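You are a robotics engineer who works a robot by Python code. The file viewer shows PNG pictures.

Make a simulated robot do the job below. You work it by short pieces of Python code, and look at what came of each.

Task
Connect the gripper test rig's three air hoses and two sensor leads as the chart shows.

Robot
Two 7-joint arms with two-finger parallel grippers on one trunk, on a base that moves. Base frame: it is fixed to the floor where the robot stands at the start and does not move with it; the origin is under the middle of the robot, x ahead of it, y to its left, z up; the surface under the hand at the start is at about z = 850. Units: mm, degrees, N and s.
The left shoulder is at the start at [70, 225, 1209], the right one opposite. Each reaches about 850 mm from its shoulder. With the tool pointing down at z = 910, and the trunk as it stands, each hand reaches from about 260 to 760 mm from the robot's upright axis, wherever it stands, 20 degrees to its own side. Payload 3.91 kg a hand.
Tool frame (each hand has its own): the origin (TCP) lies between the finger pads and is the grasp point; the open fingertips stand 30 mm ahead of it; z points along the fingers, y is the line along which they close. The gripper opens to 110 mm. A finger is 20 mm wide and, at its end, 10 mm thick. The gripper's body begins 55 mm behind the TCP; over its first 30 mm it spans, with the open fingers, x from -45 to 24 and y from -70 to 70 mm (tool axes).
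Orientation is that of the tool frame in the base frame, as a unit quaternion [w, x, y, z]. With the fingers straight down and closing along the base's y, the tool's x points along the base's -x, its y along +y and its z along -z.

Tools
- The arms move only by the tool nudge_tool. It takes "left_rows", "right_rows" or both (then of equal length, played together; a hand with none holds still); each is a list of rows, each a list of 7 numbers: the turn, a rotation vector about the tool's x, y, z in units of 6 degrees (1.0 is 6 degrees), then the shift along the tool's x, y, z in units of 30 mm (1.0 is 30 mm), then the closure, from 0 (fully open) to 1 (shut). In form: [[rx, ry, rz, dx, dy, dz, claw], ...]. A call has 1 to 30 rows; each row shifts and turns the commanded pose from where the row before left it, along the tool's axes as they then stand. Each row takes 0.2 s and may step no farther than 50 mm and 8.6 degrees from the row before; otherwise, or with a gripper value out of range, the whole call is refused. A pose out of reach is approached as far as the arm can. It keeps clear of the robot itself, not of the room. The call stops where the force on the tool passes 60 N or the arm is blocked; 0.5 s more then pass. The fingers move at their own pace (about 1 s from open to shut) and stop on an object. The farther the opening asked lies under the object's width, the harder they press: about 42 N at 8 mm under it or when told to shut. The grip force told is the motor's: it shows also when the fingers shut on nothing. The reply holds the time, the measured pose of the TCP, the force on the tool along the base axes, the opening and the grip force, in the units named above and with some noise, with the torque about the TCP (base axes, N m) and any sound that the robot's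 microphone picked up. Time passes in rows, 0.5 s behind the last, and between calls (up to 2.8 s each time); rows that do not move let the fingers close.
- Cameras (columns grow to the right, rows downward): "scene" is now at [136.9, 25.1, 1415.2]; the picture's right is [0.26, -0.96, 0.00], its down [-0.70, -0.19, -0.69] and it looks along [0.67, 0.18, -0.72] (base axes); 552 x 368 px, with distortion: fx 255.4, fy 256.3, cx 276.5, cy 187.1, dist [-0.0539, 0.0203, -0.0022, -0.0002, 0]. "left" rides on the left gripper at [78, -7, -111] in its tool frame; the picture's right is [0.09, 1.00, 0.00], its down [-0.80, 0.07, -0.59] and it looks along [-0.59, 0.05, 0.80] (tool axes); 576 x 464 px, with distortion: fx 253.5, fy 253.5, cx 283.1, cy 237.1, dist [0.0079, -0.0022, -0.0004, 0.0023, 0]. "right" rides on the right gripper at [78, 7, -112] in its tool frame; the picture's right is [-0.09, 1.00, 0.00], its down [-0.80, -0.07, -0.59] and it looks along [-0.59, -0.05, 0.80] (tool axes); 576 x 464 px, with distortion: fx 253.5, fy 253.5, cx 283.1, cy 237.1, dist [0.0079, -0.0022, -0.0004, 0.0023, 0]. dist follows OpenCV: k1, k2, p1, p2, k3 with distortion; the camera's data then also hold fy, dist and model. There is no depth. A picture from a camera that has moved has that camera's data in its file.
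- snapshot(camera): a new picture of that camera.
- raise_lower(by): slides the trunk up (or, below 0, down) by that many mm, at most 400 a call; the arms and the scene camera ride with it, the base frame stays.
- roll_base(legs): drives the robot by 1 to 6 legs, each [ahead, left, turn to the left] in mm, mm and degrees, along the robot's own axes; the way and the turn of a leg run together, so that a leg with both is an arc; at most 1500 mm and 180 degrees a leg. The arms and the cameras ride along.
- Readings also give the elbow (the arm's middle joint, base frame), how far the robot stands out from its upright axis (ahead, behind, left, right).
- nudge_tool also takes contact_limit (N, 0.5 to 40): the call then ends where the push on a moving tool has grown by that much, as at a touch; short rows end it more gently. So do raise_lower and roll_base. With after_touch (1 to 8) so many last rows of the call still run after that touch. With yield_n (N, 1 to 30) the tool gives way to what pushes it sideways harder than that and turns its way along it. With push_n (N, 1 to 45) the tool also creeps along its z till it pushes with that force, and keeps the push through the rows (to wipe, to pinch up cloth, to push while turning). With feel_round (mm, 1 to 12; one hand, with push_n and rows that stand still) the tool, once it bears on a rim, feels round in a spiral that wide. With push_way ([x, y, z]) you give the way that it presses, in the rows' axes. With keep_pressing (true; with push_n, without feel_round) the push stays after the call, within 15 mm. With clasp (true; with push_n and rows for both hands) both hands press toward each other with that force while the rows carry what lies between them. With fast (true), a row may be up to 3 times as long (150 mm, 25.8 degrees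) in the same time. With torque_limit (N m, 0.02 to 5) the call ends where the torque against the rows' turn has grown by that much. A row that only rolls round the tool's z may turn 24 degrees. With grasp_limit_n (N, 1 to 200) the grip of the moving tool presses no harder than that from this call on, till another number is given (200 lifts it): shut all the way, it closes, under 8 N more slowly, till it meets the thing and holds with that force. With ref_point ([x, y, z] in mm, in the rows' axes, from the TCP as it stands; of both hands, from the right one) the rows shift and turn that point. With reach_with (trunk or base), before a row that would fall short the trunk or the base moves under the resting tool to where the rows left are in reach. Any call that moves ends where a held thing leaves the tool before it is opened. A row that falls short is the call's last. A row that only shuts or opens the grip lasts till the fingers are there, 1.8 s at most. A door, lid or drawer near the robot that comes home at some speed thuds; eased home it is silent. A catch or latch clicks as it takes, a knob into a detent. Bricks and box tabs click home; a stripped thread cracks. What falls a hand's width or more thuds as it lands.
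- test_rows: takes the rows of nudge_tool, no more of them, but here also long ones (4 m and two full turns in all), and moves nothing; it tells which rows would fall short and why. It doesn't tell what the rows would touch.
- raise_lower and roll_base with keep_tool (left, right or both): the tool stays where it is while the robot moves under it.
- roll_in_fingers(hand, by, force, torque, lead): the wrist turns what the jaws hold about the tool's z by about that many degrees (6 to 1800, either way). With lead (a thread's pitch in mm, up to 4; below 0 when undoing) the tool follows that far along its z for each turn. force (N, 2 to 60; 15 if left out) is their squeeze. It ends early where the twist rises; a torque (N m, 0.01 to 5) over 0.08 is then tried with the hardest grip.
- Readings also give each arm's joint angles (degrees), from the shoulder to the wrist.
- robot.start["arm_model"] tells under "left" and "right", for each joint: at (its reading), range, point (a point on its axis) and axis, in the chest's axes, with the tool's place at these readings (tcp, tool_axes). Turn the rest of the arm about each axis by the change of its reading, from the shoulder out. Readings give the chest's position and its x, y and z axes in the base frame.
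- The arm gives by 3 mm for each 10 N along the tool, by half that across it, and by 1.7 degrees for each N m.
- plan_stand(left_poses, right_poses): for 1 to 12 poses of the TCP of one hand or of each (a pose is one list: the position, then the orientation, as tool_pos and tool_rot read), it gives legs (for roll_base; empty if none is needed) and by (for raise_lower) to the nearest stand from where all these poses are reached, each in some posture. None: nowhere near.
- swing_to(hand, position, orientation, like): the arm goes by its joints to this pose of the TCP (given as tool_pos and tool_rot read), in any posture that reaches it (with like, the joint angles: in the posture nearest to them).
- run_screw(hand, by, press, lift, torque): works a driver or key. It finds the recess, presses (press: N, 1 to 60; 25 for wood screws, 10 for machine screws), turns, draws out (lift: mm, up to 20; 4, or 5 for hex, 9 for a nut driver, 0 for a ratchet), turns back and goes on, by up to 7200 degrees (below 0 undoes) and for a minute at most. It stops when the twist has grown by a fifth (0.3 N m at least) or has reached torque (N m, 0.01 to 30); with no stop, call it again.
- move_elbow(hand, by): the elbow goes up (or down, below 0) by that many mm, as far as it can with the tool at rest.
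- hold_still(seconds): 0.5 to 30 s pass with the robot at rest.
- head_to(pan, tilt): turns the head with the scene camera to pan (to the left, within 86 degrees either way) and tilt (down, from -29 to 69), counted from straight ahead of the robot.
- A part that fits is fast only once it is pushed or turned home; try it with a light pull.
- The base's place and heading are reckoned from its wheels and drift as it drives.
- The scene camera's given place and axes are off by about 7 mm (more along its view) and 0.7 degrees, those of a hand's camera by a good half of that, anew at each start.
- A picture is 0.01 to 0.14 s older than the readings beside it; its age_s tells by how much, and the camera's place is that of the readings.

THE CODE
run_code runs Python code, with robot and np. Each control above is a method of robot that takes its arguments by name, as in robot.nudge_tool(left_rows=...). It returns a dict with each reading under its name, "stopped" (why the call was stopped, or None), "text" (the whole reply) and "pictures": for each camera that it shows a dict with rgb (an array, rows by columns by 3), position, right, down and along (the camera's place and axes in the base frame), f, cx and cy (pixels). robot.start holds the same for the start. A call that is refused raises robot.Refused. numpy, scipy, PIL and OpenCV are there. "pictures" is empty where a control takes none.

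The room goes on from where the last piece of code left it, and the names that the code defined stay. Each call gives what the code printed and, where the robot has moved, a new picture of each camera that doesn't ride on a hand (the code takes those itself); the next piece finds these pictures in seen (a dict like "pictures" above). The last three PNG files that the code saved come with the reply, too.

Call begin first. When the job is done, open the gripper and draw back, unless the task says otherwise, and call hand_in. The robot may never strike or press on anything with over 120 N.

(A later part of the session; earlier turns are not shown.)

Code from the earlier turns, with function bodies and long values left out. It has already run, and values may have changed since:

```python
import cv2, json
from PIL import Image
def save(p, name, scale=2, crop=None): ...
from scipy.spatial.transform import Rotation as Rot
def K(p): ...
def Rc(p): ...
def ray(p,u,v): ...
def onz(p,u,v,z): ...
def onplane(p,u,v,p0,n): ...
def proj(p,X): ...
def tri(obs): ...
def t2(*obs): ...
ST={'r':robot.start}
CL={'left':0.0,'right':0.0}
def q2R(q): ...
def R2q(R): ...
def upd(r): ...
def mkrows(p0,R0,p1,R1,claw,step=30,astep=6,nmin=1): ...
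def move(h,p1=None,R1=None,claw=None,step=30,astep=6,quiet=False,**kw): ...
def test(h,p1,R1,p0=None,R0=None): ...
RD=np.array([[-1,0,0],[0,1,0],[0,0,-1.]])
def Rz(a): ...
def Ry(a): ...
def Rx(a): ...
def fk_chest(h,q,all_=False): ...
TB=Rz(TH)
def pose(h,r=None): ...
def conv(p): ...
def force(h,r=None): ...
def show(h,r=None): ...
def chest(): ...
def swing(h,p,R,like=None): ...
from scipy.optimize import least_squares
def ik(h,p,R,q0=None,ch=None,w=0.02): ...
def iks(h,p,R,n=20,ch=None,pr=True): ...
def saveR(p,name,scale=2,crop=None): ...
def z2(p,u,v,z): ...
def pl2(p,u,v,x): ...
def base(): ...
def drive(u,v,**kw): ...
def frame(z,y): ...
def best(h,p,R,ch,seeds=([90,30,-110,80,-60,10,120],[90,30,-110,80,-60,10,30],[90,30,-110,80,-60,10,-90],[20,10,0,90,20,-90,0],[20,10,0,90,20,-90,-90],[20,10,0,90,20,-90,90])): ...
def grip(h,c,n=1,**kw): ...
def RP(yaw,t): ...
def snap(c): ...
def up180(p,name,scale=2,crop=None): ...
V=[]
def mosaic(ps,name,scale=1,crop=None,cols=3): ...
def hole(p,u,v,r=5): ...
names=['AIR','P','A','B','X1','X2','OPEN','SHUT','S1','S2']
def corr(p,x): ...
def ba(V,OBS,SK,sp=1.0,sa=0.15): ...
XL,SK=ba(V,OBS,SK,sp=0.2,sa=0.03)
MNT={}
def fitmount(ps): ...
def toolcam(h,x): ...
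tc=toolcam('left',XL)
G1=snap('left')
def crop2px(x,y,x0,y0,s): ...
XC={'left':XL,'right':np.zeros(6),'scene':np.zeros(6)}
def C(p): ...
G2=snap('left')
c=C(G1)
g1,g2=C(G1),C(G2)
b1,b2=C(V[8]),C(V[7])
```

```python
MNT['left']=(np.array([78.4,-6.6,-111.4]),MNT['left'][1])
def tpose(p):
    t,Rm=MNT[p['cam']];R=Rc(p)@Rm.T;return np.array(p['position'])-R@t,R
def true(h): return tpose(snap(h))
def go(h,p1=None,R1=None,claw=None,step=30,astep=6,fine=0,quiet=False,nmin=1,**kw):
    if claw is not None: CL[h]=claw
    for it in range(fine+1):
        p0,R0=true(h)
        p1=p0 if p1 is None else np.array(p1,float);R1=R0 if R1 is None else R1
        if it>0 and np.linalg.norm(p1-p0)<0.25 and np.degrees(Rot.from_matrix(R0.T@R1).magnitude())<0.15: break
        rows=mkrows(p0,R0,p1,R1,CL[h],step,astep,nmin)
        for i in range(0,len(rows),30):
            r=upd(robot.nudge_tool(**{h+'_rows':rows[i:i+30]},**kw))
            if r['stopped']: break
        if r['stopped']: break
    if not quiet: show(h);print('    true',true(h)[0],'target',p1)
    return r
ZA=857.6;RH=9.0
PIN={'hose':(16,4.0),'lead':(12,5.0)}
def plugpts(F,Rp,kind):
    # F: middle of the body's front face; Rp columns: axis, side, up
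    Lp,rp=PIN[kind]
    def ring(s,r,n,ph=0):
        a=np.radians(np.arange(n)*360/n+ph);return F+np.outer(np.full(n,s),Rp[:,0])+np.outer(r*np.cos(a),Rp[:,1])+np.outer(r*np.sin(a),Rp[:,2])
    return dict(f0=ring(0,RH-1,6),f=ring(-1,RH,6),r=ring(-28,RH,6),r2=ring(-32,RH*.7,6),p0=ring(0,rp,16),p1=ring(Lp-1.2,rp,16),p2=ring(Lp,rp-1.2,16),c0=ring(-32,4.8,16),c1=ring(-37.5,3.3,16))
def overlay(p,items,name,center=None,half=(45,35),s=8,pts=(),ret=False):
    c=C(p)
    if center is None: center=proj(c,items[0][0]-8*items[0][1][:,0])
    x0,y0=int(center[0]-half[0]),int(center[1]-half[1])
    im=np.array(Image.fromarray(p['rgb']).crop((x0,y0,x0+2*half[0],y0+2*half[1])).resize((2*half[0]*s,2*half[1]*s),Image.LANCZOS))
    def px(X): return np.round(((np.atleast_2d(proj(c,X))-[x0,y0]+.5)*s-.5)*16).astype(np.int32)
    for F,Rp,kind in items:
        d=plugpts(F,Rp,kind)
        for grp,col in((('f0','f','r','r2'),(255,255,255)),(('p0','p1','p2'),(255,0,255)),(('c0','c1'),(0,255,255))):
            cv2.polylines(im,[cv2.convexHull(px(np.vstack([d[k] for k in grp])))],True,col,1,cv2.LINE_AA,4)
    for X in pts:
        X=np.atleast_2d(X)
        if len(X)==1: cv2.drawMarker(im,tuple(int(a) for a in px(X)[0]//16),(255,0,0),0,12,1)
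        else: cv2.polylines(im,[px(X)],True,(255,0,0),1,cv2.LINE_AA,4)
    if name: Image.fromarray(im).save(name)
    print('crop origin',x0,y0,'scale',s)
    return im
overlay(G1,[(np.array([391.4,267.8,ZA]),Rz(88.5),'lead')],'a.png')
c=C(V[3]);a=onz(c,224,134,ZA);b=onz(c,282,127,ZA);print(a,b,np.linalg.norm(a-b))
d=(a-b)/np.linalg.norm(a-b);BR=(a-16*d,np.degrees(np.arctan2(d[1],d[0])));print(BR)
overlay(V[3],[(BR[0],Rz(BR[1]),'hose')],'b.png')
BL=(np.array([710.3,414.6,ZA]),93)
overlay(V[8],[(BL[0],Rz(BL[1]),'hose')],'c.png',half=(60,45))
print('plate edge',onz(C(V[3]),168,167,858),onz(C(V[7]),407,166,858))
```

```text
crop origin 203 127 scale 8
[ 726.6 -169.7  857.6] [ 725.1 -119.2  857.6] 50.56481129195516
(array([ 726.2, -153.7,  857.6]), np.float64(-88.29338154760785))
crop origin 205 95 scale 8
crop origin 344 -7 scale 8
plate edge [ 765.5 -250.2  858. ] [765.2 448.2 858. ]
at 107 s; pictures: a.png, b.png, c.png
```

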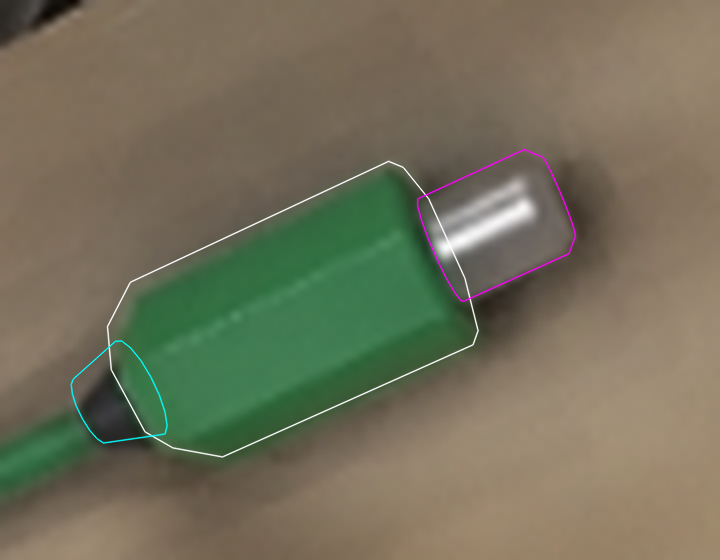

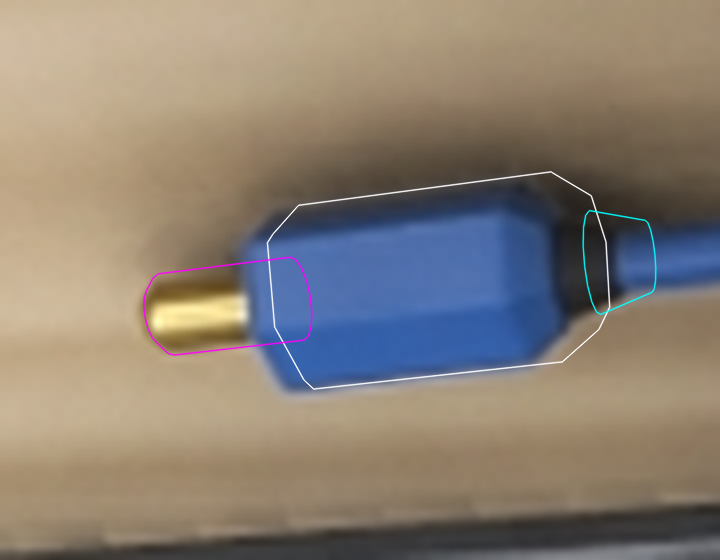

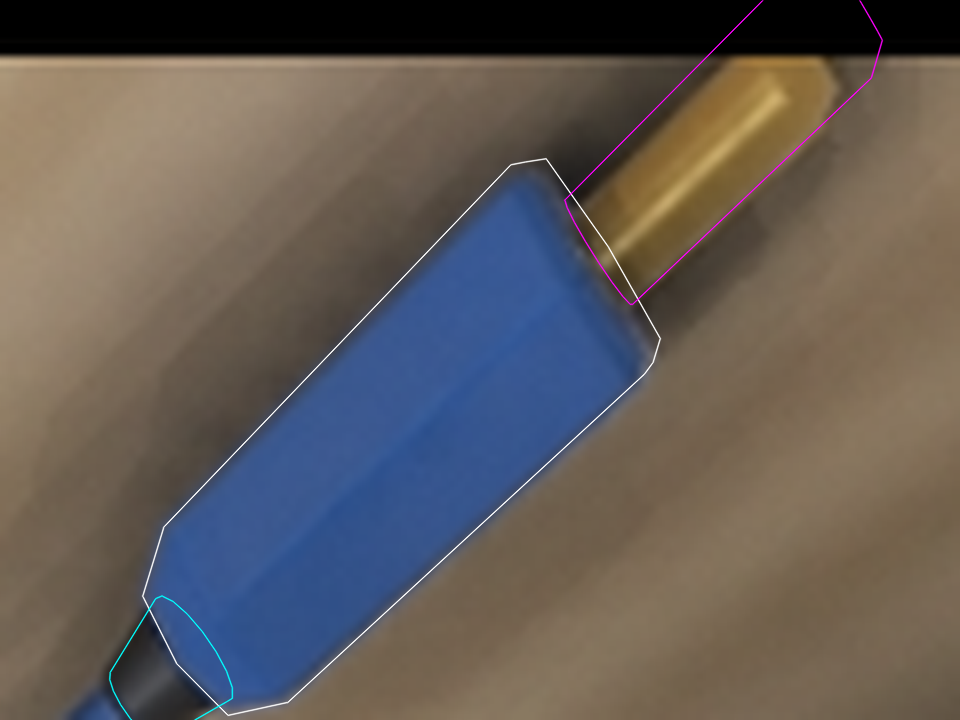

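```python
from scipy import ndimage as ndi
DIM={'hose':dict(RH=8.2,Lb=30.5,Lp=13.5,rp=3.3),'lead':dict(RH=8.7,Lb=30.5,Lp=12,rp=4.4)}
KIND=dict(blue='hose',red='hose',black='hose',green='lead',yellow='lead')
def plugpts(F,Rp,kind):
    D=DIM[kind] if isinstance(kind,str) else kind;RH,Lb,Lp,rp=D['RH'],D['Lb'],D['Lp'],D['rp']
    def ring(s,r,n,ph=0):
        a=np.radians(np.arange(n)*360/n+ph);return F+np.outer(np.full(n,s),Rp[:,0])+np.outer(r*np.cos(a),Rp[:,1])+np.outer(r*np.sin(a),Rp[:,2])
    return dict(f0=ring(0,RH-1,6),f=ring(-1,RH,6),r=ring(-Lb+3.5,RH,6),r2=ring(-Lb,RH*.7,6),p0=ring(0,rp,16),p1=ring(Lp-1.2,rp,16),p2=ring(Lp,rp-1.2,16),c0=ring(-Lb,4.5,16),c1=ring(-Lb-5,3.0,16))
def lik(rgb,col):
    f=rgb.astype(np.float32);R,G,B=f[...,0],f[...,1],f[...,2]
    if col=='blue': return (B-R)-15
    if col=='green': return (G-R)-18
    if col=='red': return (R-G)-65
    if col=='yellow': return (G-B)-72
    if col=='black': return 75-R
def sdf(p,col,cen,w=60,k=4):
    x0,y0=int(max(0,cen[0]-w)),int(max(0,cen[1]-w))
    l=lik(p['rgb'][y0:y0+2*w,x0:x0+2*w],col);m=cv2.resize(l,None,fx=k,fy=k,interpolation=cv2.INTER_CUBIC)>0
    d=(ndi.distance_transform_edt(~m)-ndi.distance_transform_edt(m))/k
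    return lambda uv: ndi.map_coordinates(d,[(uv[:,1]-y0+.5)*k-.5,(uv[:,0]-x0+.5)*k-.5],order=1,mode='nearest')
def fitplug(ps,col,F,yaw,free=('x','y','yaw'),pitch=0,roll=0,pr=True):
    kind=KIND[col];st=dict(x=F[0],y=F[1],z=F[2],yaw=yaw,pitch=pitch,roll=roll,**DIM[kind])
    cs=[C(p) for p in ps]
    def geo(s):
        Rp=Rz(s['yaw'])@Ry(s['pitch'])@Rx(s['roll']);d=plugpts(np.array([s['x'],s['y'],s['z']]),Rp,s)
        return np.vstack([d[k] for k in('f0','f','r','r2')]),d
    B,_=geo(st);sd=[sdf(p,col,proj(c,B.mean(0))) for p,c in zip(ps,cs)]
    for it in range(4):
        B,d=geo(st);sel=[]
        for c in cs:
            uv=proj(c,B);hi=cv2.convexHull(uv.astype(np.float32),returnPoints=False)[:,0];W=[]
            ex=[cv2.convexHull(proj(c,np.vstack([d[k] for k in g])).astype(np.float32)) for g in(('c0','c1'),)]
            for a,b in zip(hi,np.roll(hi,-1)):
                n=max(1,int(np.linalg.norm(uv[a]-uv[b])/1.0))
                for t in(np.arange(n)+.5)/n:
                    q=uv[a]*(1-t)+uv[b]*t
                    if any(cv2.pointPolygonTest(e,(float(q[0]),float(q[1])),True)>-1 for e in ex): continue
                    w=np.zeros(len(B));w[a]=1-t;w[b]=t;W.append(w)
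            sel.append(np.array(W))
        def f(x):
            s=dict(st);s.update(zip(free,x));B,_=geo(s)
            return np.concatenate([g(W@proj(c,B)) for g,W,c in zip(sd,sel,cs)])
        s=least_squares(f,[st[k] for k in free],loss='soft_l1' if it<2 else 'cauchy',f_scale=0.5,diff_step=None,x_scale=1.0)
        st.update(zip(free,s.x))
    if pr: print(col,{k:round(float(st[k]),2) for k in free},'med res %.2f px'%np.median(np.abs(s.fun)))
    return np.array([st['x'],st['y'],st['z']]),st['yaw'],st
al=('x','y','z','yaw','RH','Lb')
Fg,yg,sg=fitplug([G1,G2],'green',[391.4,267.8,ZA],88.5,al)
Fb,yb,sb=fitplug([V[0],V[6],V[7],V[8]],'blue',BL[0],93,al)
Fr,yr,sr=fitplug([V[1],V[2],V[3],V[4]],'blue',[726,-156,ZA],-88,al)
overlay(G2,[(Fg,Rz(yg),sg)],'a.png',half=(45,45))
overlay(V[3],[(Fr,Rz(yr),sr)],'b.png')
overlay(V[8],[(Fb,Rz(yb),sb)],'c.png',half=(60,45))
```

```text
green {'x': 391.34, 'y': 266.07, 'z': 856.93, 'yaw': 89.79, 'RH': 8.65, 'Lb': 30.88} med res 0.46 px
blue {'x': 710.43, 'y': 413.9, 'z': 858.23, 'yaw': 91.42, 'RH': 9.03, 'Lb': 30.93} med res 0.36 px
blue {'x': 726.62, 'y': -156.75, 'z': 857.97, 'yaw': -88.65, 'RH': 8.68, 'Lb': 30.3} med res 0.39 px
crop origin 228 125 scale 8
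crop origin 202 96 scale 8
crop origin 343 -5 scale 8
at 107 s; pictures: a.png, b.png, c.png
```

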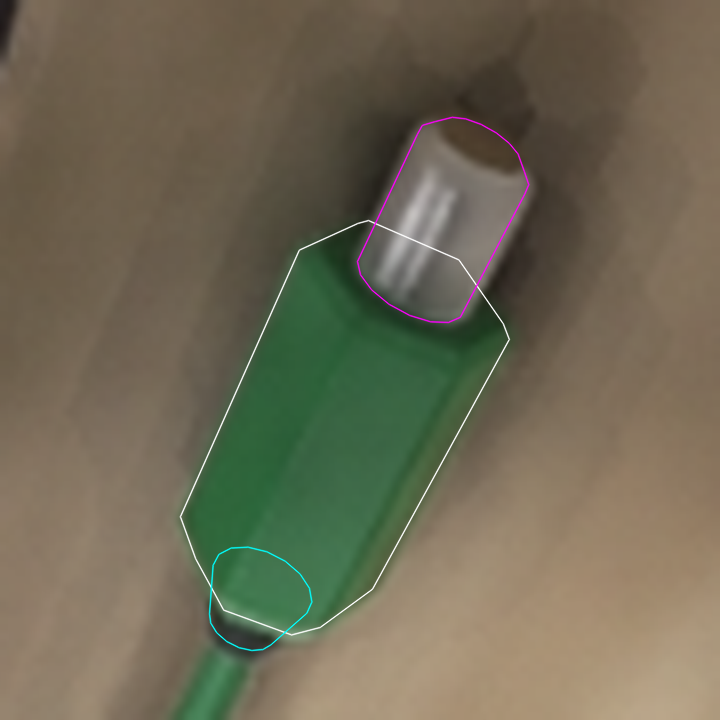

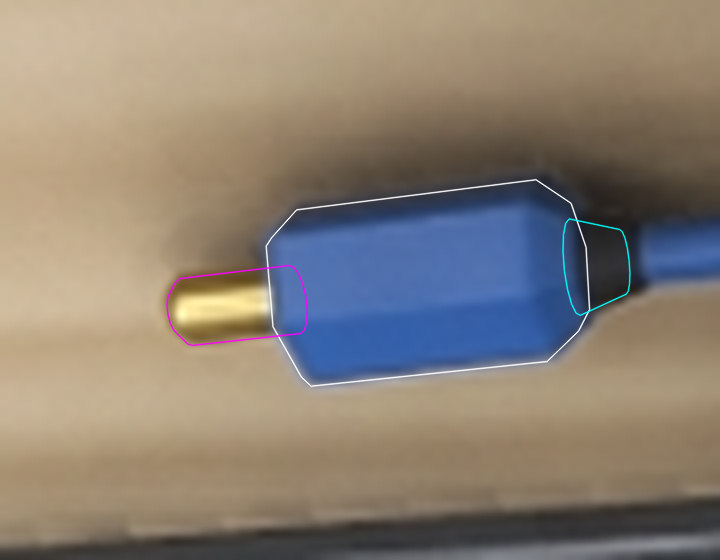

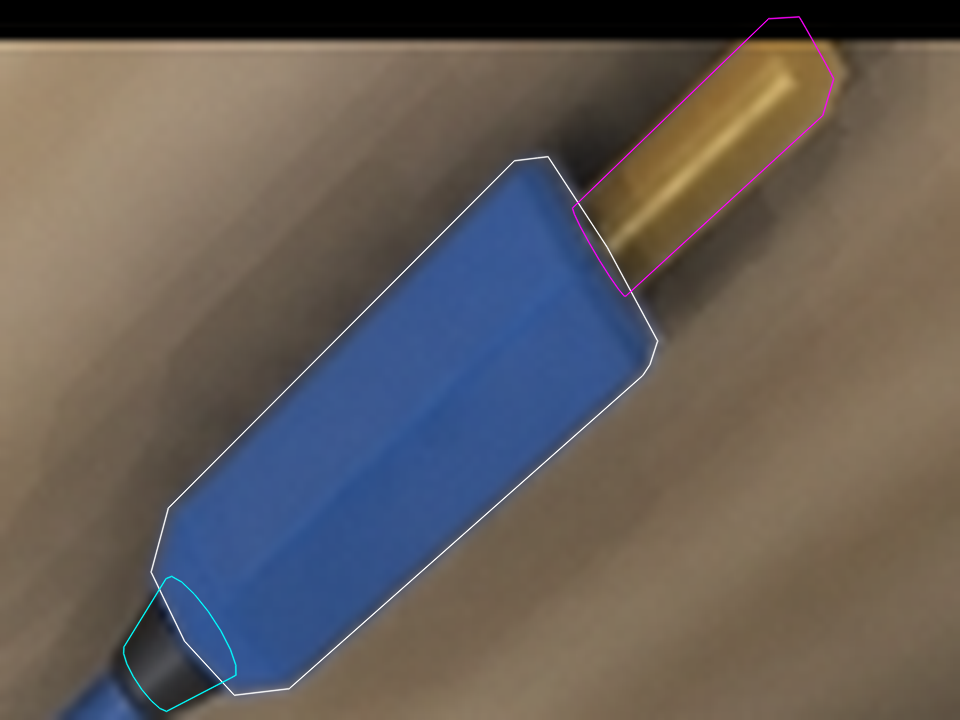

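```python
DIM={'hose':dict(RH=8.66,Lb=30.5,Lp=14,rp=3.25),'lead':dict(RH=8.66,Lb=30.5,Lp=12,rp=4.5)};ZA=857.5
TILT=20
def RN(yaw,t=TILT): return Rz(yaw)@Ry(-t)@RD
go('left',[450,250,980],Rz(-50)@Ry(-15)@RD,claw=0.92,quiet=True)
go('left',[640,-140,930],RN(0),quiet=True)
go('left',[640,-140,890],RN(0),fine=1)
r=go('left',[640,-140,876],RN(0),step=1,contact_limit=3)
r=upd(robot.hold_still(seconds=0.6));show('left');print(true('left')[0])
go('left',[640,-140,920],RN(0))
```

```text
left pos [ 639.8 -137.9  891.7] z [0.35, 0.0, -0.94] x [-0.94, -0.0, -0.35] F [ 0.3  0.1 -0.3] w 9.5 ff 0.0 q [71, -8, -102, 51, -60, -26, 146] stop None
    true [ 639.5 -138.9  891.8] target [ 640. -140.  890.]
left pos [ 642.7 -140.5  882.3] z [0.34, 0.0, -0.94] x [-0.94, 0.01, -0.34] F [ 0.6 -0.1  0.1] w 9.5 ff 0.0 q [71, -10, -104, 47, -58, -24, 144] stop stopped in row 13 (left hand): the force on the tool changed by as much as was asked; the commanded pose now lies on the row's line, as far along as the tool got
    true [ 641.5 -139.8  882. ] target [ 640. -140.  876.]
left pos [ 641.2 -140.6  880.7] z [0.34, 0.0, -0.94] x [-0.94, 0.01, -0.34] F [ 0.8 -0.6  0. ] w 9.5 ff 0.1 q [71, -10, -104, 48, -58, -24, 144] stop None
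[ 640.6 -140.9  882.1]
left pos [ 639.5 -138.9  920.7] z [0.35, -0.0, -0.94] x [-0.94, -0.0, -0.35] F [ 0.   0.6 -0.1] w 9.5 ff 0.2 q [74, -7, -100, 55, -63, -26, 148] stop None
    true [ 639.6 -139.   920. ] target [ 640. -140.  920.]
at 119 s; pictures: scene
```

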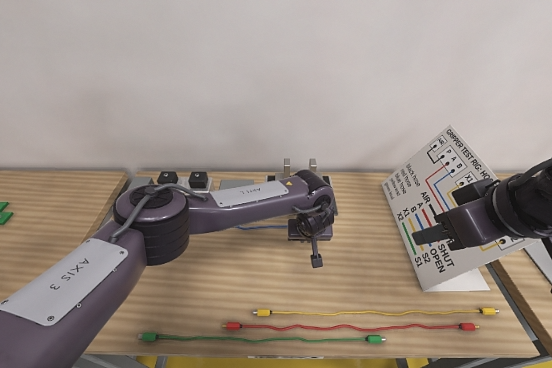

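```python
go('left',[640,100,960],RN(0),quiet=True)
go('left',[680,399,950],RN(-5),quiet=True)
go('left',[730,399,925],RN(-5),quiet=True)
for i in range(4):
    go('left',[730,399,900],RN(-5),quiet=True);print(true('left')[0],pose('left')[0])
p=snap('left');save(p,'a.png',1.5,(100,80,480,300))
```

```text
[733.2 398.8 899.2] [732.9 399.5 898.4]
[729.5 400.  900.6] [730.  399.7 899.5]
[729.3 397.9 898.3] [731.3 399.  896.6]
[729.9 398.9 900.2] [730.7 398.4 900.2]
at 129 s; pictures: scene, a.png
```

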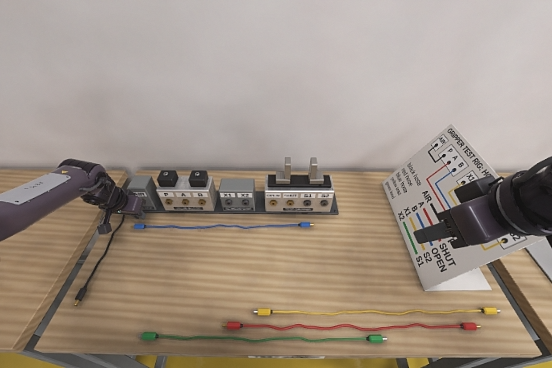

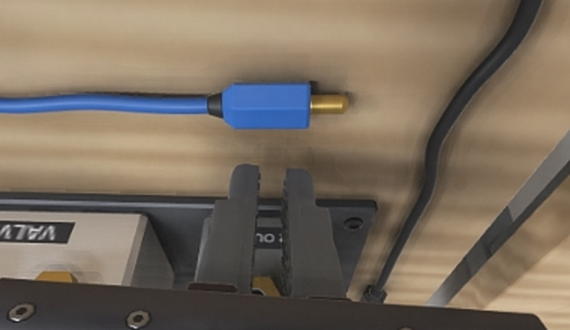

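```python
def step(h,d,n=1,**kw):
    R=pose(h)[1];dd=R.T@np.array(d,float)/30/n
    return upd(robot.nudge_tool(**{h+'_rows':[[0,0,0,*[float(a) for a in dd],float(CL[h])]]*n},**kw))
def chk(tag):
    p=snap('left');F,y,s=fitplug([p],'blue',Fb*[1,1,0]+[0,0,ZA],yb,pr=False)
    print(tag,'true',np.round(tpose(p)[0],2).tolist(),'read',pose('left')[0],'plug',np.round(F[:2],2).tolist(),round(y,2),'chest',chest()[0])
chk('start')
for d in([0,0,0],[0,0,0],[0,1,0],[0,1,0],[0,-1,0],[0,-1,0],[0,0,1],[0,0,-1],[1,0,0],[-1,0,0]):
    step('left',d);chk(str(d))
upd(robot.hold_still(seconds=1));chk('held')
```

```text
start true [729.86, 398.88, 900.2] read [730.7 398.4 900.2] plug [709.1, 413.53] 91.81 chest [  88.1  -54.8 1332.3]
[0, 0, 0] true [729.93, 399.1, 900.34] read [730.8 398.7 900.3] plug [709.33, 413.43] 91.77 chest [  87.8  -54.5 1332.3]
[0, 0, 0] true [730.13, 398.8, 900.22] read [731.  398.4 900.1] plug [709.26, 413.4] 91.8 chest [  88.   -54.6 1332.3]
[0, 1, 0] true [731.92, 400.01, 901.44] read [730.9 401.4 901.1] plug [710.89, 413.06] 91.74 chest [  87.9  -54.6 1332.3]
[0, 1, 0] true [731.39, 401.92, 900.17] read [731.2 402.1 900.2] plug [709.94, 414.36] 91.65 chest [  87.9  -54.6 1332.3]
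[0, -1, 0] true [730.81, 400.28, 900.53] read [731.9 401.2 900.8] plug [710.22, 413.73] 91.64 chest [  87.9  -54.6 1332.3]
[0, -1, 0] true [729.95, 398.57, 900.94] read [731.3 399.5 901.7] plug [709.31, 413.56] 91.72 chest [  87.8  -54.6 1332.3]
[0, 0, 1] true [729.97, 398.66, 900.91] read [731.3 399.6 901.7] plug [709.38, 413.52] 91.5 chest [  87.9  -54.6 1332.3]
[0, 0, -1] true [729.93, 398.55, 900.9] read [731.2 399.5 901.7] plug [709.39, 413.48] 91.47 chest [  87.9  -54.6 1332.3]
[1, 0, 0] true [731.66, 400.47, 900.61] read [732.3 400.8 899.9] plug [709.2, 414.84] 92.08 chest [  87.9  -54.6 1332.3]
[-1, 0, 0] true [731.34, 399.54, 900.3] read [732.9 398.8 900.3] plug [709.52, 414.86] 91.6 chest [  87.8  -54.6 1332.3]
held true [731.36, 399.69, 900.29] read [733.  399.  900.2] plug [709.53, 414.81] 91.73 chest [  87.9  -54.6 1332.3]
at 135 s; pictures: scene
```

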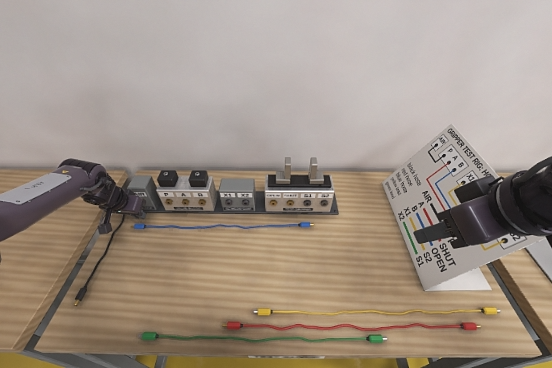

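```python
go('left',[731,398,884.5],RN(-5),step=4,contact_limit=4)
r=go('left',[672,398,884.5],RN(-5),step=5,contact_limit=6)
p=snap('left');save(p,'a.png',1.5,(100,80,480,300))
go('left',[682,398,940],RN(-5))
p=snap('left');save(p,'b.png',1.5,(0,0,576,300))
```

```text
left pos [730.  396.7 885. ] z [0.34, -0.03, -0.94] x [-0.94, 0.08, -0.34] F [-0.2 -0.9 -0.6] w 9.5 ff 0.0 q [74, 39, -107, 37, -42, 13, 92] stop None
    true [730.9 397.5 885. ] target [731.  398.  884.5]
left pos [671.9 397.7 884. ] z [0.34, -0.03, -0.94] x [-0.94, 0.08, -0.34] F [0.4 1.  0.9] w 9.4 ff 0.0 q [73, 55, -103, 61, -41, 3, 94] stop None
    true [670.6 398.6 885.4] target [672.  398.  884.5]
left pos [681.9 396.9 939.3] z [0.34, -0.03, -0.94] x [-0.94, 0.08, -0.34] F [ 0.2  0.2 -0.1] w 9.5 ff 0.1 q [82, 58, -105, 66, -48, 3, 96] stop None
    true [680.6 397.4 940.7] target [682. 398. 940.]
at 141 s; pictures: scene, a.png, b.png
```

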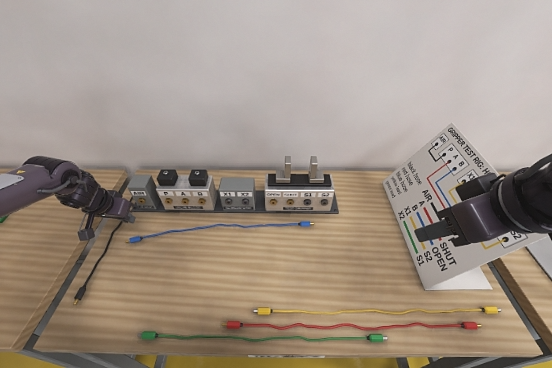

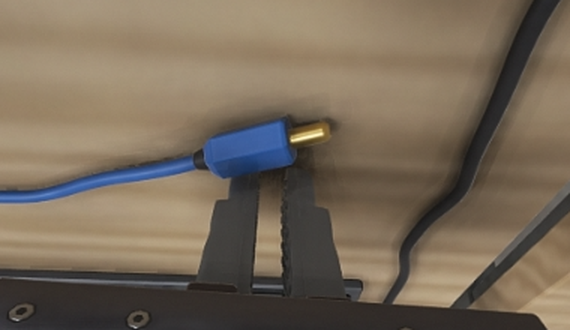

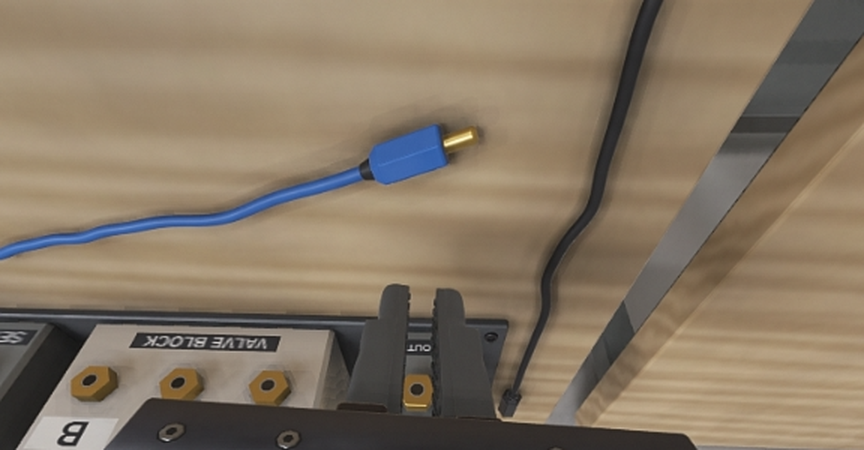

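```python
SK0={n:SK[n].copy() for n in names}
go('left',[640,200,970],RN(-10),claw=0.3,quiet=True)
print(TB.T@np.array(ST['r']['right_elbow']))
drive(95,-230)
go('left',[680,-120,950],RN(-5),claw=0.0)
def findholes(p,ns,show_=True,name='h.png',search=7):
    c=C(p);out={};tiles=[]
    for n in ns:
        uv=proj(c,SK[n]);dist=np.linalg.norm(SK[n]-c['position'])
        if not(15<uv[0]<560 and 15<uv[1]<262): continue
        # template: dark ellipse with a lighter surround
        a=np.radians(np.arange(24)*15);rh=4.0 if n in('AIR','P','A','B','OPEN','SHUT') else 5.2
        ring=lambda r: proj(c,SK[n]+np.c_[0*a,r*np.cos(a),r*np.sin(a)])
        inn=np.vstack([ring(rh*.25),ring(rh*.55),ring(rh*.8)]);out_=np.vstack([ring(rh*1.2),ring(rh*1.5)])
        g=p['rgb'][...,0].astype(float)
        def sc(d):
            i=ndi.map_coordinates(g,(inn+d)[:,::-1].T,order=1);o=ndi.map_coordinates(g,(out_+d)[:,::-1].T,order=1)
            return -(np.mean(np.log(o+10))-np.mean(np.log(i+10))-0.7*np.std(np.log(o+10)))
        gr=[np.array([x,y],float) for x in np.arange(-search,search+.1,1) for y in np.arange(-search,search+.1,1)]
        d=min(gr,key=sc)
        from scipy.optimize import minimize
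        s=minimize(sc,d,method='Nelder-Mead',options=dict(xatol=.02,initial_simplex=[d,d+[.6,0],d+[0,.6]]))
        out[n]=(uv+s.x,-s.fun)
        t=cv2.getRectSubPix(p['rgb'],(31,31),tuple(uv+s.x));t=cv2.resize(t,None,fx=5,fy=5,interpolation=cv2.INTER_CUBIC);cv2.drawMarker(t,(77,77),(255,0,0),0,10,1);cv2.putText(t,'%s %.2f'%(n,-s.fun),(2,14),0,.5,(255,255,0));tiles.append(t)
    if show_ and tiles: mosaic(tiles,name,1,None,6)
    return out
def reloc(p,H,apply=True):
    c=C(p);ns=list(H);cen=np.mean([SK0[n] for n in ns],0)
    def T(x): return {n:Rz(x[3])@(SK0[n]-cen)+cen+x[:3] for n in names}
    def f(x):
        S_=T(x);return np.r_[np.concatenate([proj(c,S_[n])-H[n][0] for n in ns])/0.25,x[2]/0.7,x[3]/0.5,x[:2]/20]
    s=least_squares(f,np.zeros(4));print('rig offset',np.round(s.x,2).tolist(),'res px',np.round(s.fun[:-4]*.25,2).tolist())
    if apply: SK.update(T(s.x));ST['rigyaw']=s.x[3]-0.15
    return s.x
p=snap('left');save(p,'a.png',1.5,(0,0,576,300));H=findholes(p,names,search=10);print(H);pA=p
```

```text
[ 186.1 -574.6 1383.2]
base [  93.8 -234.8    0.9] None
left pos [ 680.9 -120.1  949.4] z [0.34, -0.04, -0.94] x [-0.94, 0.09, -0.34] F [0.4 0.2 0.5] w 109.6 ff 0.0 q [77, 28, -96, 80, -60, -23, 130] stop None
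    true [ 679.5 -119.1  949.7] target [ 680. -120.  950.]
{'X1': (array([538.8, 259. ]), np.float64(0.5148132419707602)), 'X2': (array([474. , 257.1]), np.float64(0.5441791797447632)), 'OPEN': (array([370.9, 254.1]), np.float64(0.6167697033875943)), 'SHUT': (array([310.3, 252.3]), np.float64(0.8284114850153703)), 'S1': (array([250.4, 250.7]), np.float64(0.5182034876210926)), 'S2': (array([191.4, 249.1]), np.float64(0.5463654161901371))}
at 147 s; pictures: scene, a.png, h.png
```

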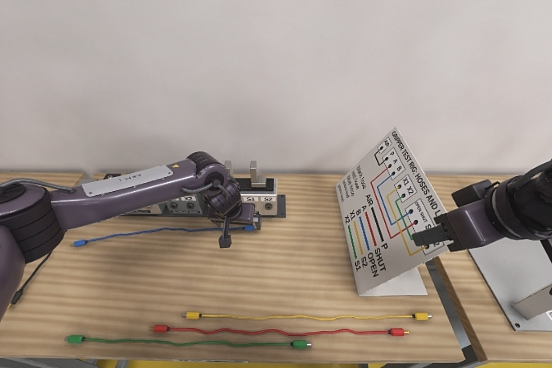

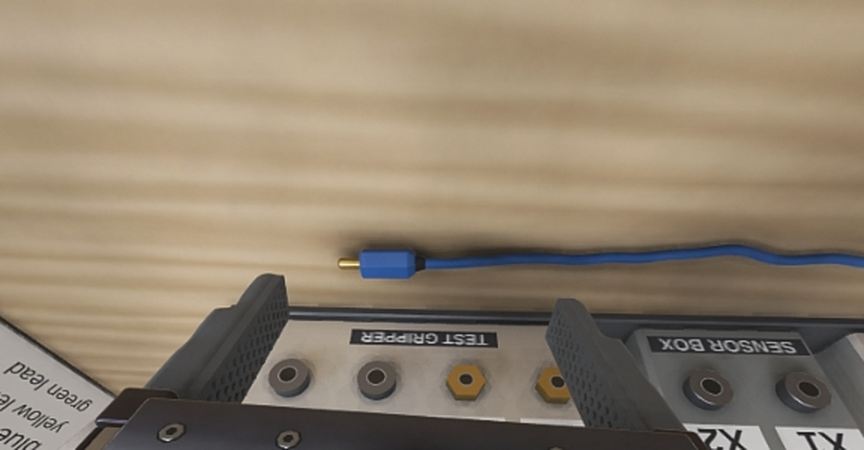

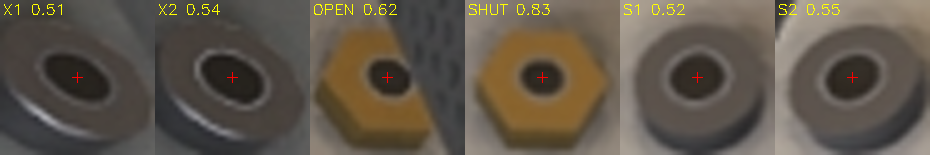

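```python
reloc(pA,H)
F,y,s=fitplug([pA],'blue',onz(C(pA),240,176,ZA),-89)
cen=F-15*Rz(y)[:,0];print(cen,SK['S1'])
u0=cen[0]+15.0
go('left',[u0-8,cen[1],935],RN(0),claw=0.92,nmin=5)
go('left',[u0,cen[1],900],RN(0),step=8,contact_limit=4)
p=snap('left');save(p,'a.png',3,(200,130,380,280))
```

```text
rig offset [-2.32, -0.25, 0.37, -0.05] res px [-0.06, -0.09, -0.0, -0.02, 0.2, 0.03, -0.06, 0.1, -0.18, 0.03, 0.11, -0.08]
blue {'x': 724.74, 'y': -157.5, 'yaw': -88.82} med res 0.11 px
[ 724.4 -142.5  857.5] [ 768.7 -148.5  908.7]
left pos [ 732.7 -142.8  936.3] z [0.34, 0.0, -0.94] x [-0.94, 0.0, -0.34] F [-0.8  0.1  0.1] w 9.0 ff 0.1 q [76, 16, -95, 60, -60, -20, 129] stop None
    true [ 733.  -142.7  936.1] target [ 731.4 -142.5  935. ]
left pos [ 739.2 -143.   899.1] z [0.35, 0.01, -0.94] x [-0.94, -0.0, -0.35] F [-0.3  0.4  0.7] w 9.0 ff 0.0 q [73, 13, -96, 53, -55, -20, 125] stop None
    true [ 739.3 -142.7  899.3] target [ 739.4 -142.5  900. ]
at 150 s; pictures: scene, a.png
```

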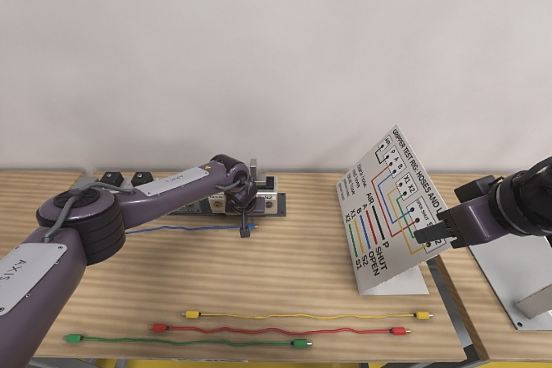

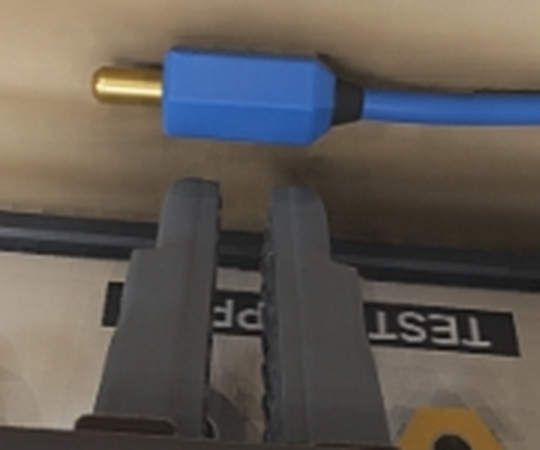

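```python
go('left',[u0+1,cen[1]+2,884.5],RN(0),step=3,contact_limit=4)
r=go('left',[u0-60,cen[1]+2,884.5],RN(0),step=5,contact_limit=6)
go('left',[u0-52,cen[1]+2,925],RN(0),quiet=True)
go('left',[660,cen[1]+10,930],RN(-95),claw=0.6)
p=snap('left');save(p,'a.png',2,(100,60,480,300));pA=p
```

```text
left pos [ 741.4 -139.9  884. ] z [0.34, 0.0, -0.94] x [-0.94, 0.01, -0.34] F [0.  0.  0.4] w 9.0 ff 0.1 q [72, 12, -97, 50, -53, -19, 123] stop None
    true [ 740.9 -140.8  885.1] target [ 740.4 -140.5  884.5]
left pos [ 678.4 -139.8  884.2] z [0.34, 0.01, -0.94] x [-0.94, 0.0, -0.34] F [-0.3 -0.2  1.4] w 9.0 ff 0.0 q [71, 22, -97, 71, -55, -27, 133] stop None
    true [ 677.8 -139.7  883.7] target [ 679.4 -140.5  884.5]
left pos [ 659.5 -134.4  928.2] z [-0.04, -0.34, -0.94] x [0.08, 0.94, -0.34] F [-1.3 -0.9  0.2] w 43.8 ff 0.0 q [86, 24, -115, 68, -50, 22, 44] stop None
    true [ 659.  -133.4  929.3] target [ 660.  -132.5  930. ]
at 159 s; pictures: scene, a.png
```

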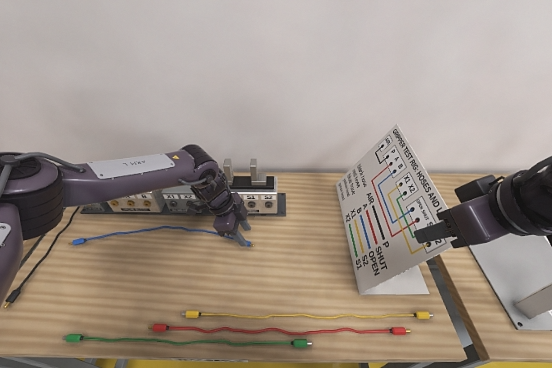

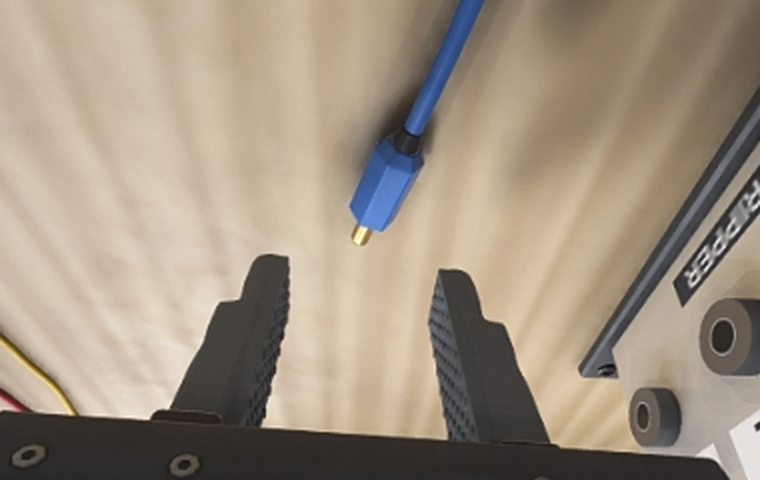

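```python
def guess(p,tip,rear,col):
    c=C(p);a=onz(c,*tip,ZA);b=onz(c,*rear,ZA);d=(a-b)/np.linalg.norm(a-b)
    return a-DIM[KIND[col]]['Lp']*d,np.degrees(np.arctan2(d[1],d[0]))
F,y=guess(pA,(100+360/2,60+242/2),(100+412/2,60+133/2),'blue')
F,y,s=fitplug([pA],'blue',F,y)
AHEAD=24.5
def gp(F,y,z): 
    q=F-AHEAD*Rz(y)[:,0];q[2]=z;return q
go('left',gp(F,y,905),RN(y),claw=0.68)
pA=snap('left');F,y,s=fitplug([pA],'blue',F,y)
overlay(pA,[(F,Rz(y),'hose')],'a.png',half=(70,50),s=6)
```

```text
blue {'x': 660.3, 'y': -151.26, 'yaw': -110.15} med res 0.26 px
left pos [ 668.7 -128.7  903.2] z [-0.12, -0.32, -0.94] x [0.33, 0.88, -0.34] F [-0.5  0.4  0.8] w 34.9 ff 0.0 q [85, 16, -122, 55, -49, 32, 28] stop None
    true [ 668.7 -128.4  904. ] target [ 668.7 -128.3  905. ]
blue {'x': 660.5, 'y': -151.76, 'yaw': -111.1} med res 0.33 px
crop origin 209 141 scale 6
at 161 s; pictures: scene, a.png
```

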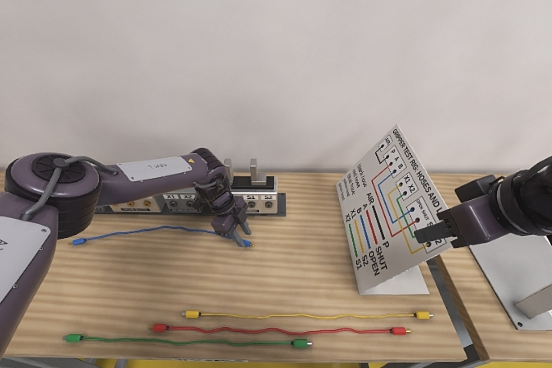

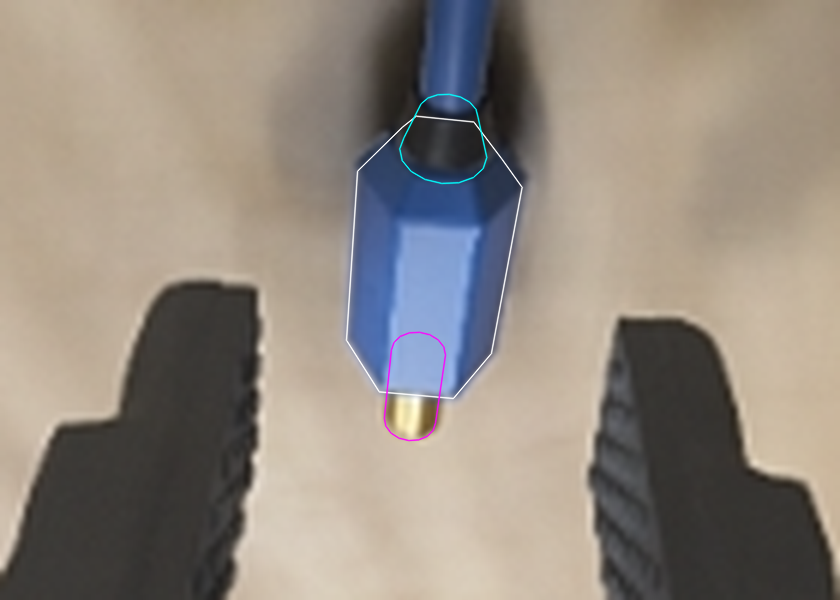

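```python
go('left',gp(F,y,887),RN(y),step=6,contact_limit=4,quiet=True)
r=step('left',[0,0,-9],9,contact_limit=2.5);show('left');print(true('left')[0])
p0=snap('left')
grip('left',1.0,1)
p1=snap('left')
r=step('left',[0,0,30],3);show('left')
p2=snap('left')
mosaic([p0,p1,p2],'a.png',5,(240,140,320,260))
```

```text
left pos [ 670.6 -127.7  881.5] z [-0.12, -0.32, -0.94] x [0.33, 0.88, -0.34] F [-0.  -0.6  0.6] w 34.9 ff 0.0 q [82, 13, -124, 50, -48, 34, 26] stop stopped in row 8 (left hand): the force on the tool changed by as much as was asked; the commanded pose now lies on the row's line, as far along as the tool got
[ 669.9 -128.3  881.4]
left pos [ 670.1 -127.7  881.6] z [-0.12, -0.32, -0.94] x [0.34, 0.88, -0.34] F [ 0.1  0.9 -0.3] w 16.4 ff 42.1 q [82, 13, -124, 50, -48, 34, 26] stop None
left pos [ 669.2 -129.3  911.3] z [-0.12, -0.32, -0.94] x [0.34, 0.88, -0.34] F [0.1 0.1 0.1] w 16.4 ff 42.3 q [86, 15, -122, 55, -51, 33, 27] stop None
at 166 s; pictures: scene, a.png
```

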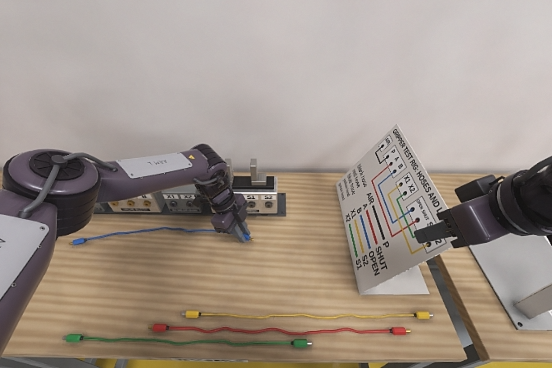

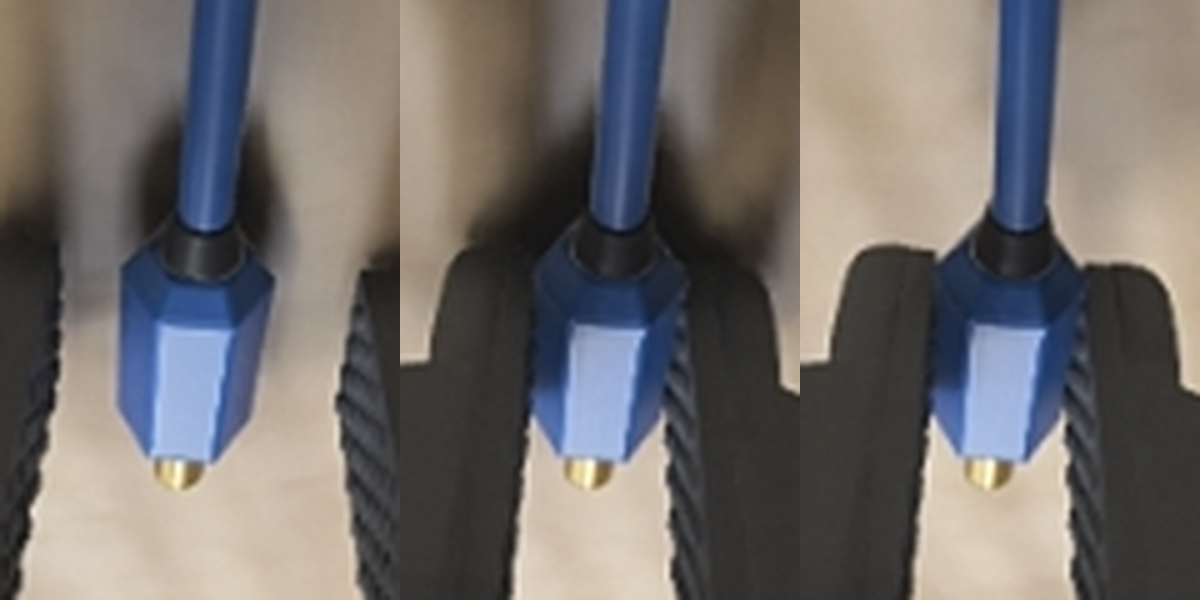

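```python
ZT=881.6
def synth(p,pos,R):
    t,Rm=MNT[p['cam']];q=dict(p);q['position']=np.array(pos,float)+R@t;q['right'],q['down'],q['along']=(R@Rm).T;return q
HELD={}
def inhand(h,p,col,free=('x','y','yaw'),name='a.png',roll=0):
    q=synth(p,[0,0,ZT],RN(0));F,y,s=fitplug([q],col,[AHEAD,0,ZA],0,free,roll=roll)
    Rp=Rz(y)@Ry(s['pitch'])@Rx(s['roll'])
    HELD[h]=dict(F=RN(0).T@(F-[0,0,ZT]),R=RN(0).T@Rp,col=col,kind=KIND[col])
    if name: overlay(q,[(F,Rp,KIND[col])],name,half=(40,45),s=7)
    return s
def heldpose(h,p):
    a,R=tpose(p);d=HELD[h];return a+R@d['F'],R@d['R']
def tip(h,p):
    F,Rp=heldpose(h,p);return F+Rp[:,0]*DIM[HELD[h]['kind']]['Lp']
def toolfor(h,sock,gap):
    R=RN(ST['rigyaw']);d=HELD[h]
    tp=d['F']+d['R'][:,0]*DIM[d['kind']]['Lp']
    return SK[sock]-gap*Rz(ST['rigyaw'])[:,0]-R@tp,R
inhand('left',p2,'blue',('x','y','yaw','z','pitch'),name=None)
inhand('left',p2,'blue')
go('left',[665,-90,950],RN(-55),step=20,astep=4,quiet=True)
q,R=toolfor('left','OPEN',45);go('left',q,R,step=20,astep=4)
q,R=toolfor('left','OPEN',15);go('left',q,R,step=10,contact_limit=4)
p=snap('left');save(p,'b.png',2,(50,100,526,300));H=findholes(p,names,search=5);pA=p
```

```text
blue {'x': 20.68, 'y': 1.13, 'yaw': -1.0, 'z': 858.77, 'pitch': 4.86} med res 0.44 px
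blue {'x': 23.26, 'y': 1.07, 'yaw': -1.01} med res 0.34 px
crop origin 239 170 scale 7
left pos [687.6 -39.6 933.1] z [0.35, 0.0, -0.94] x [-0.94, 0.01, -0.35] F [ 0.   1.3 -0.5] w 16.4 ff 41.9 q [76, 37, -96, 81, -58, -22, 128] stop None
    true [686.6 -38.9 932.6] target [686.4 -39.  932.8]
left pos [716.8 -39.2 934. ] z [0.35, 0.0, -0.94] x [-0.94, 0.01, -0.35] F [0.3 0.5 0.2] w 16.4 ff 41.8 q [76, 33, -96, 72, -57, -19, 124] stop None
    true [716.4 -40.  934.5] target [716.4 -39.1 932.8]
at 174 s; pictures: scene, a.png, b.png, h.png
```

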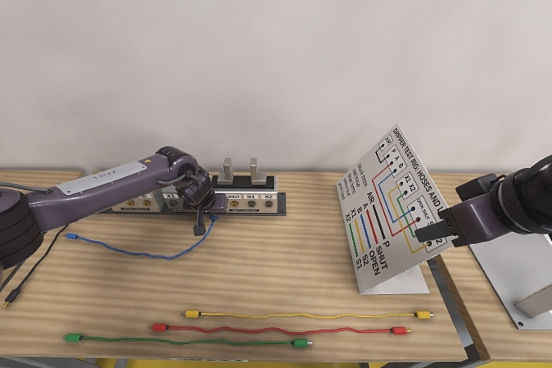

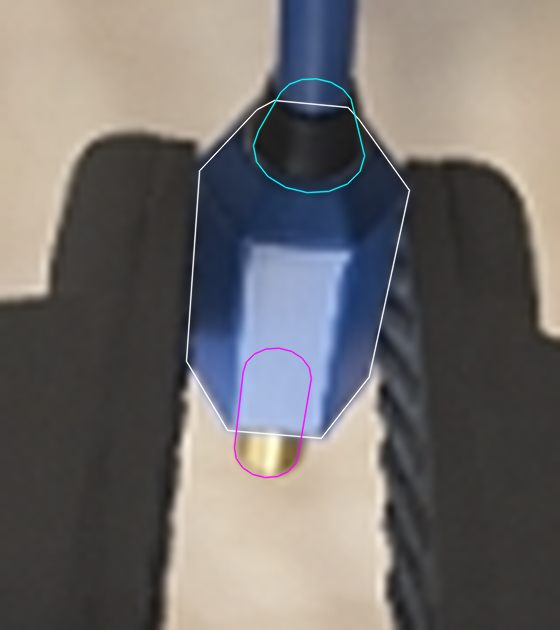

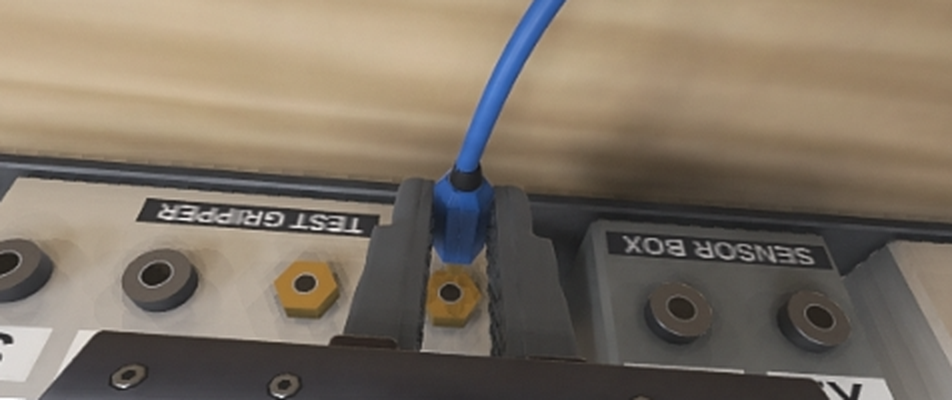

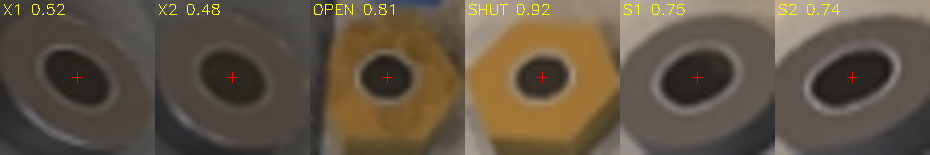

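```python
def relerr(h,p,sock,H,pr=True):
    c=C(p);ns=list(H);cen=SK0[sock]
    def T(x): return {n:Rz(x[3])@Rx(x[4])@(SK0[n]-cen)+SK[sock]+x[:3] for n in ns+[sock]}
    def f(x):
        S_=T(x);return np.r_[np.concatenate([proj(c,S_[n])-H[n][0] for n in ns])/0.2,(x[3]-ST['rigyaw']-.15)/0.25,x[4]/0.15,x[:3]/2.0]
    s=least_squares(f,np.zeros(5),loss='soft_l1',f_scale=2);S_=T(s.x)
    e=S_[sock]-tip(h,p)
    if pr: print('rig shift',np.round(s.x,2).tolist(),'maxres %.2f'%np.abs(s.fun[:-5]*.2).max(),'hole - tip',np.round(e,2).tolist())
    return e,S_[sock]
def look(h,sock,ns=None,name='a.png',hname=None):
    p=snap(h);H=findholes(p,ns or FREE,search=4,show_=bool(hname),name=hname);H={n:v for n,v in H.items() if v[1]>0.3}
    e,s=relerr(h,p,sock,H);print('  used',list(H))
    if name:
        F,Rp=heldpose(h,p);a=np.radians(np.arange(24)*15);rh=4.0 if HELD[h]['kind']=='hose' else 5.2
        overlay(p,[(F,Rp,HELD[h]['kind'])],name,center=proj(C(p),F+5*Rp[:,0]),half=(40,45),s=7,pts=[s+np.c_[0*a,rh*np.cos(a),rh*np.sin(a)]])
    ST['p']=p
    return e
FREE=list(names)
e,_=relerr('left',pA,'OPEN',H)
step('left',e-[5,0,0],3,contact_limit=3);show('left')
e=look('left','OPEN',[n for n in FREE if n!='OPEN'])
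```

```text
rig shift [1.72, -1.5, 1.0, -0.02, 0.03] maxres 0.23 hole - tip [16.68, -0.55, -0.74]
left pos [729.1 -39.4 931.8] z [0.35, 0.0, -0.94] x [-0.94, 0.01, -0.35] F [ 0.3  1.  -0.3] w 16.4 ff 41.7 q [76, 31, -96, 68, -57, -18, 122] stop None
rig shift [2.21, -1.29, 0.81, 0.06, 0.12] maxres 0.14 hole - tip [4.24, -0.59, 0.65]
  used ['X1', 'X2', 'SHUT', 'S1', 'S2']
crop origin 237 182 scale 7
at 176 s; pictures: scene, a.png
```

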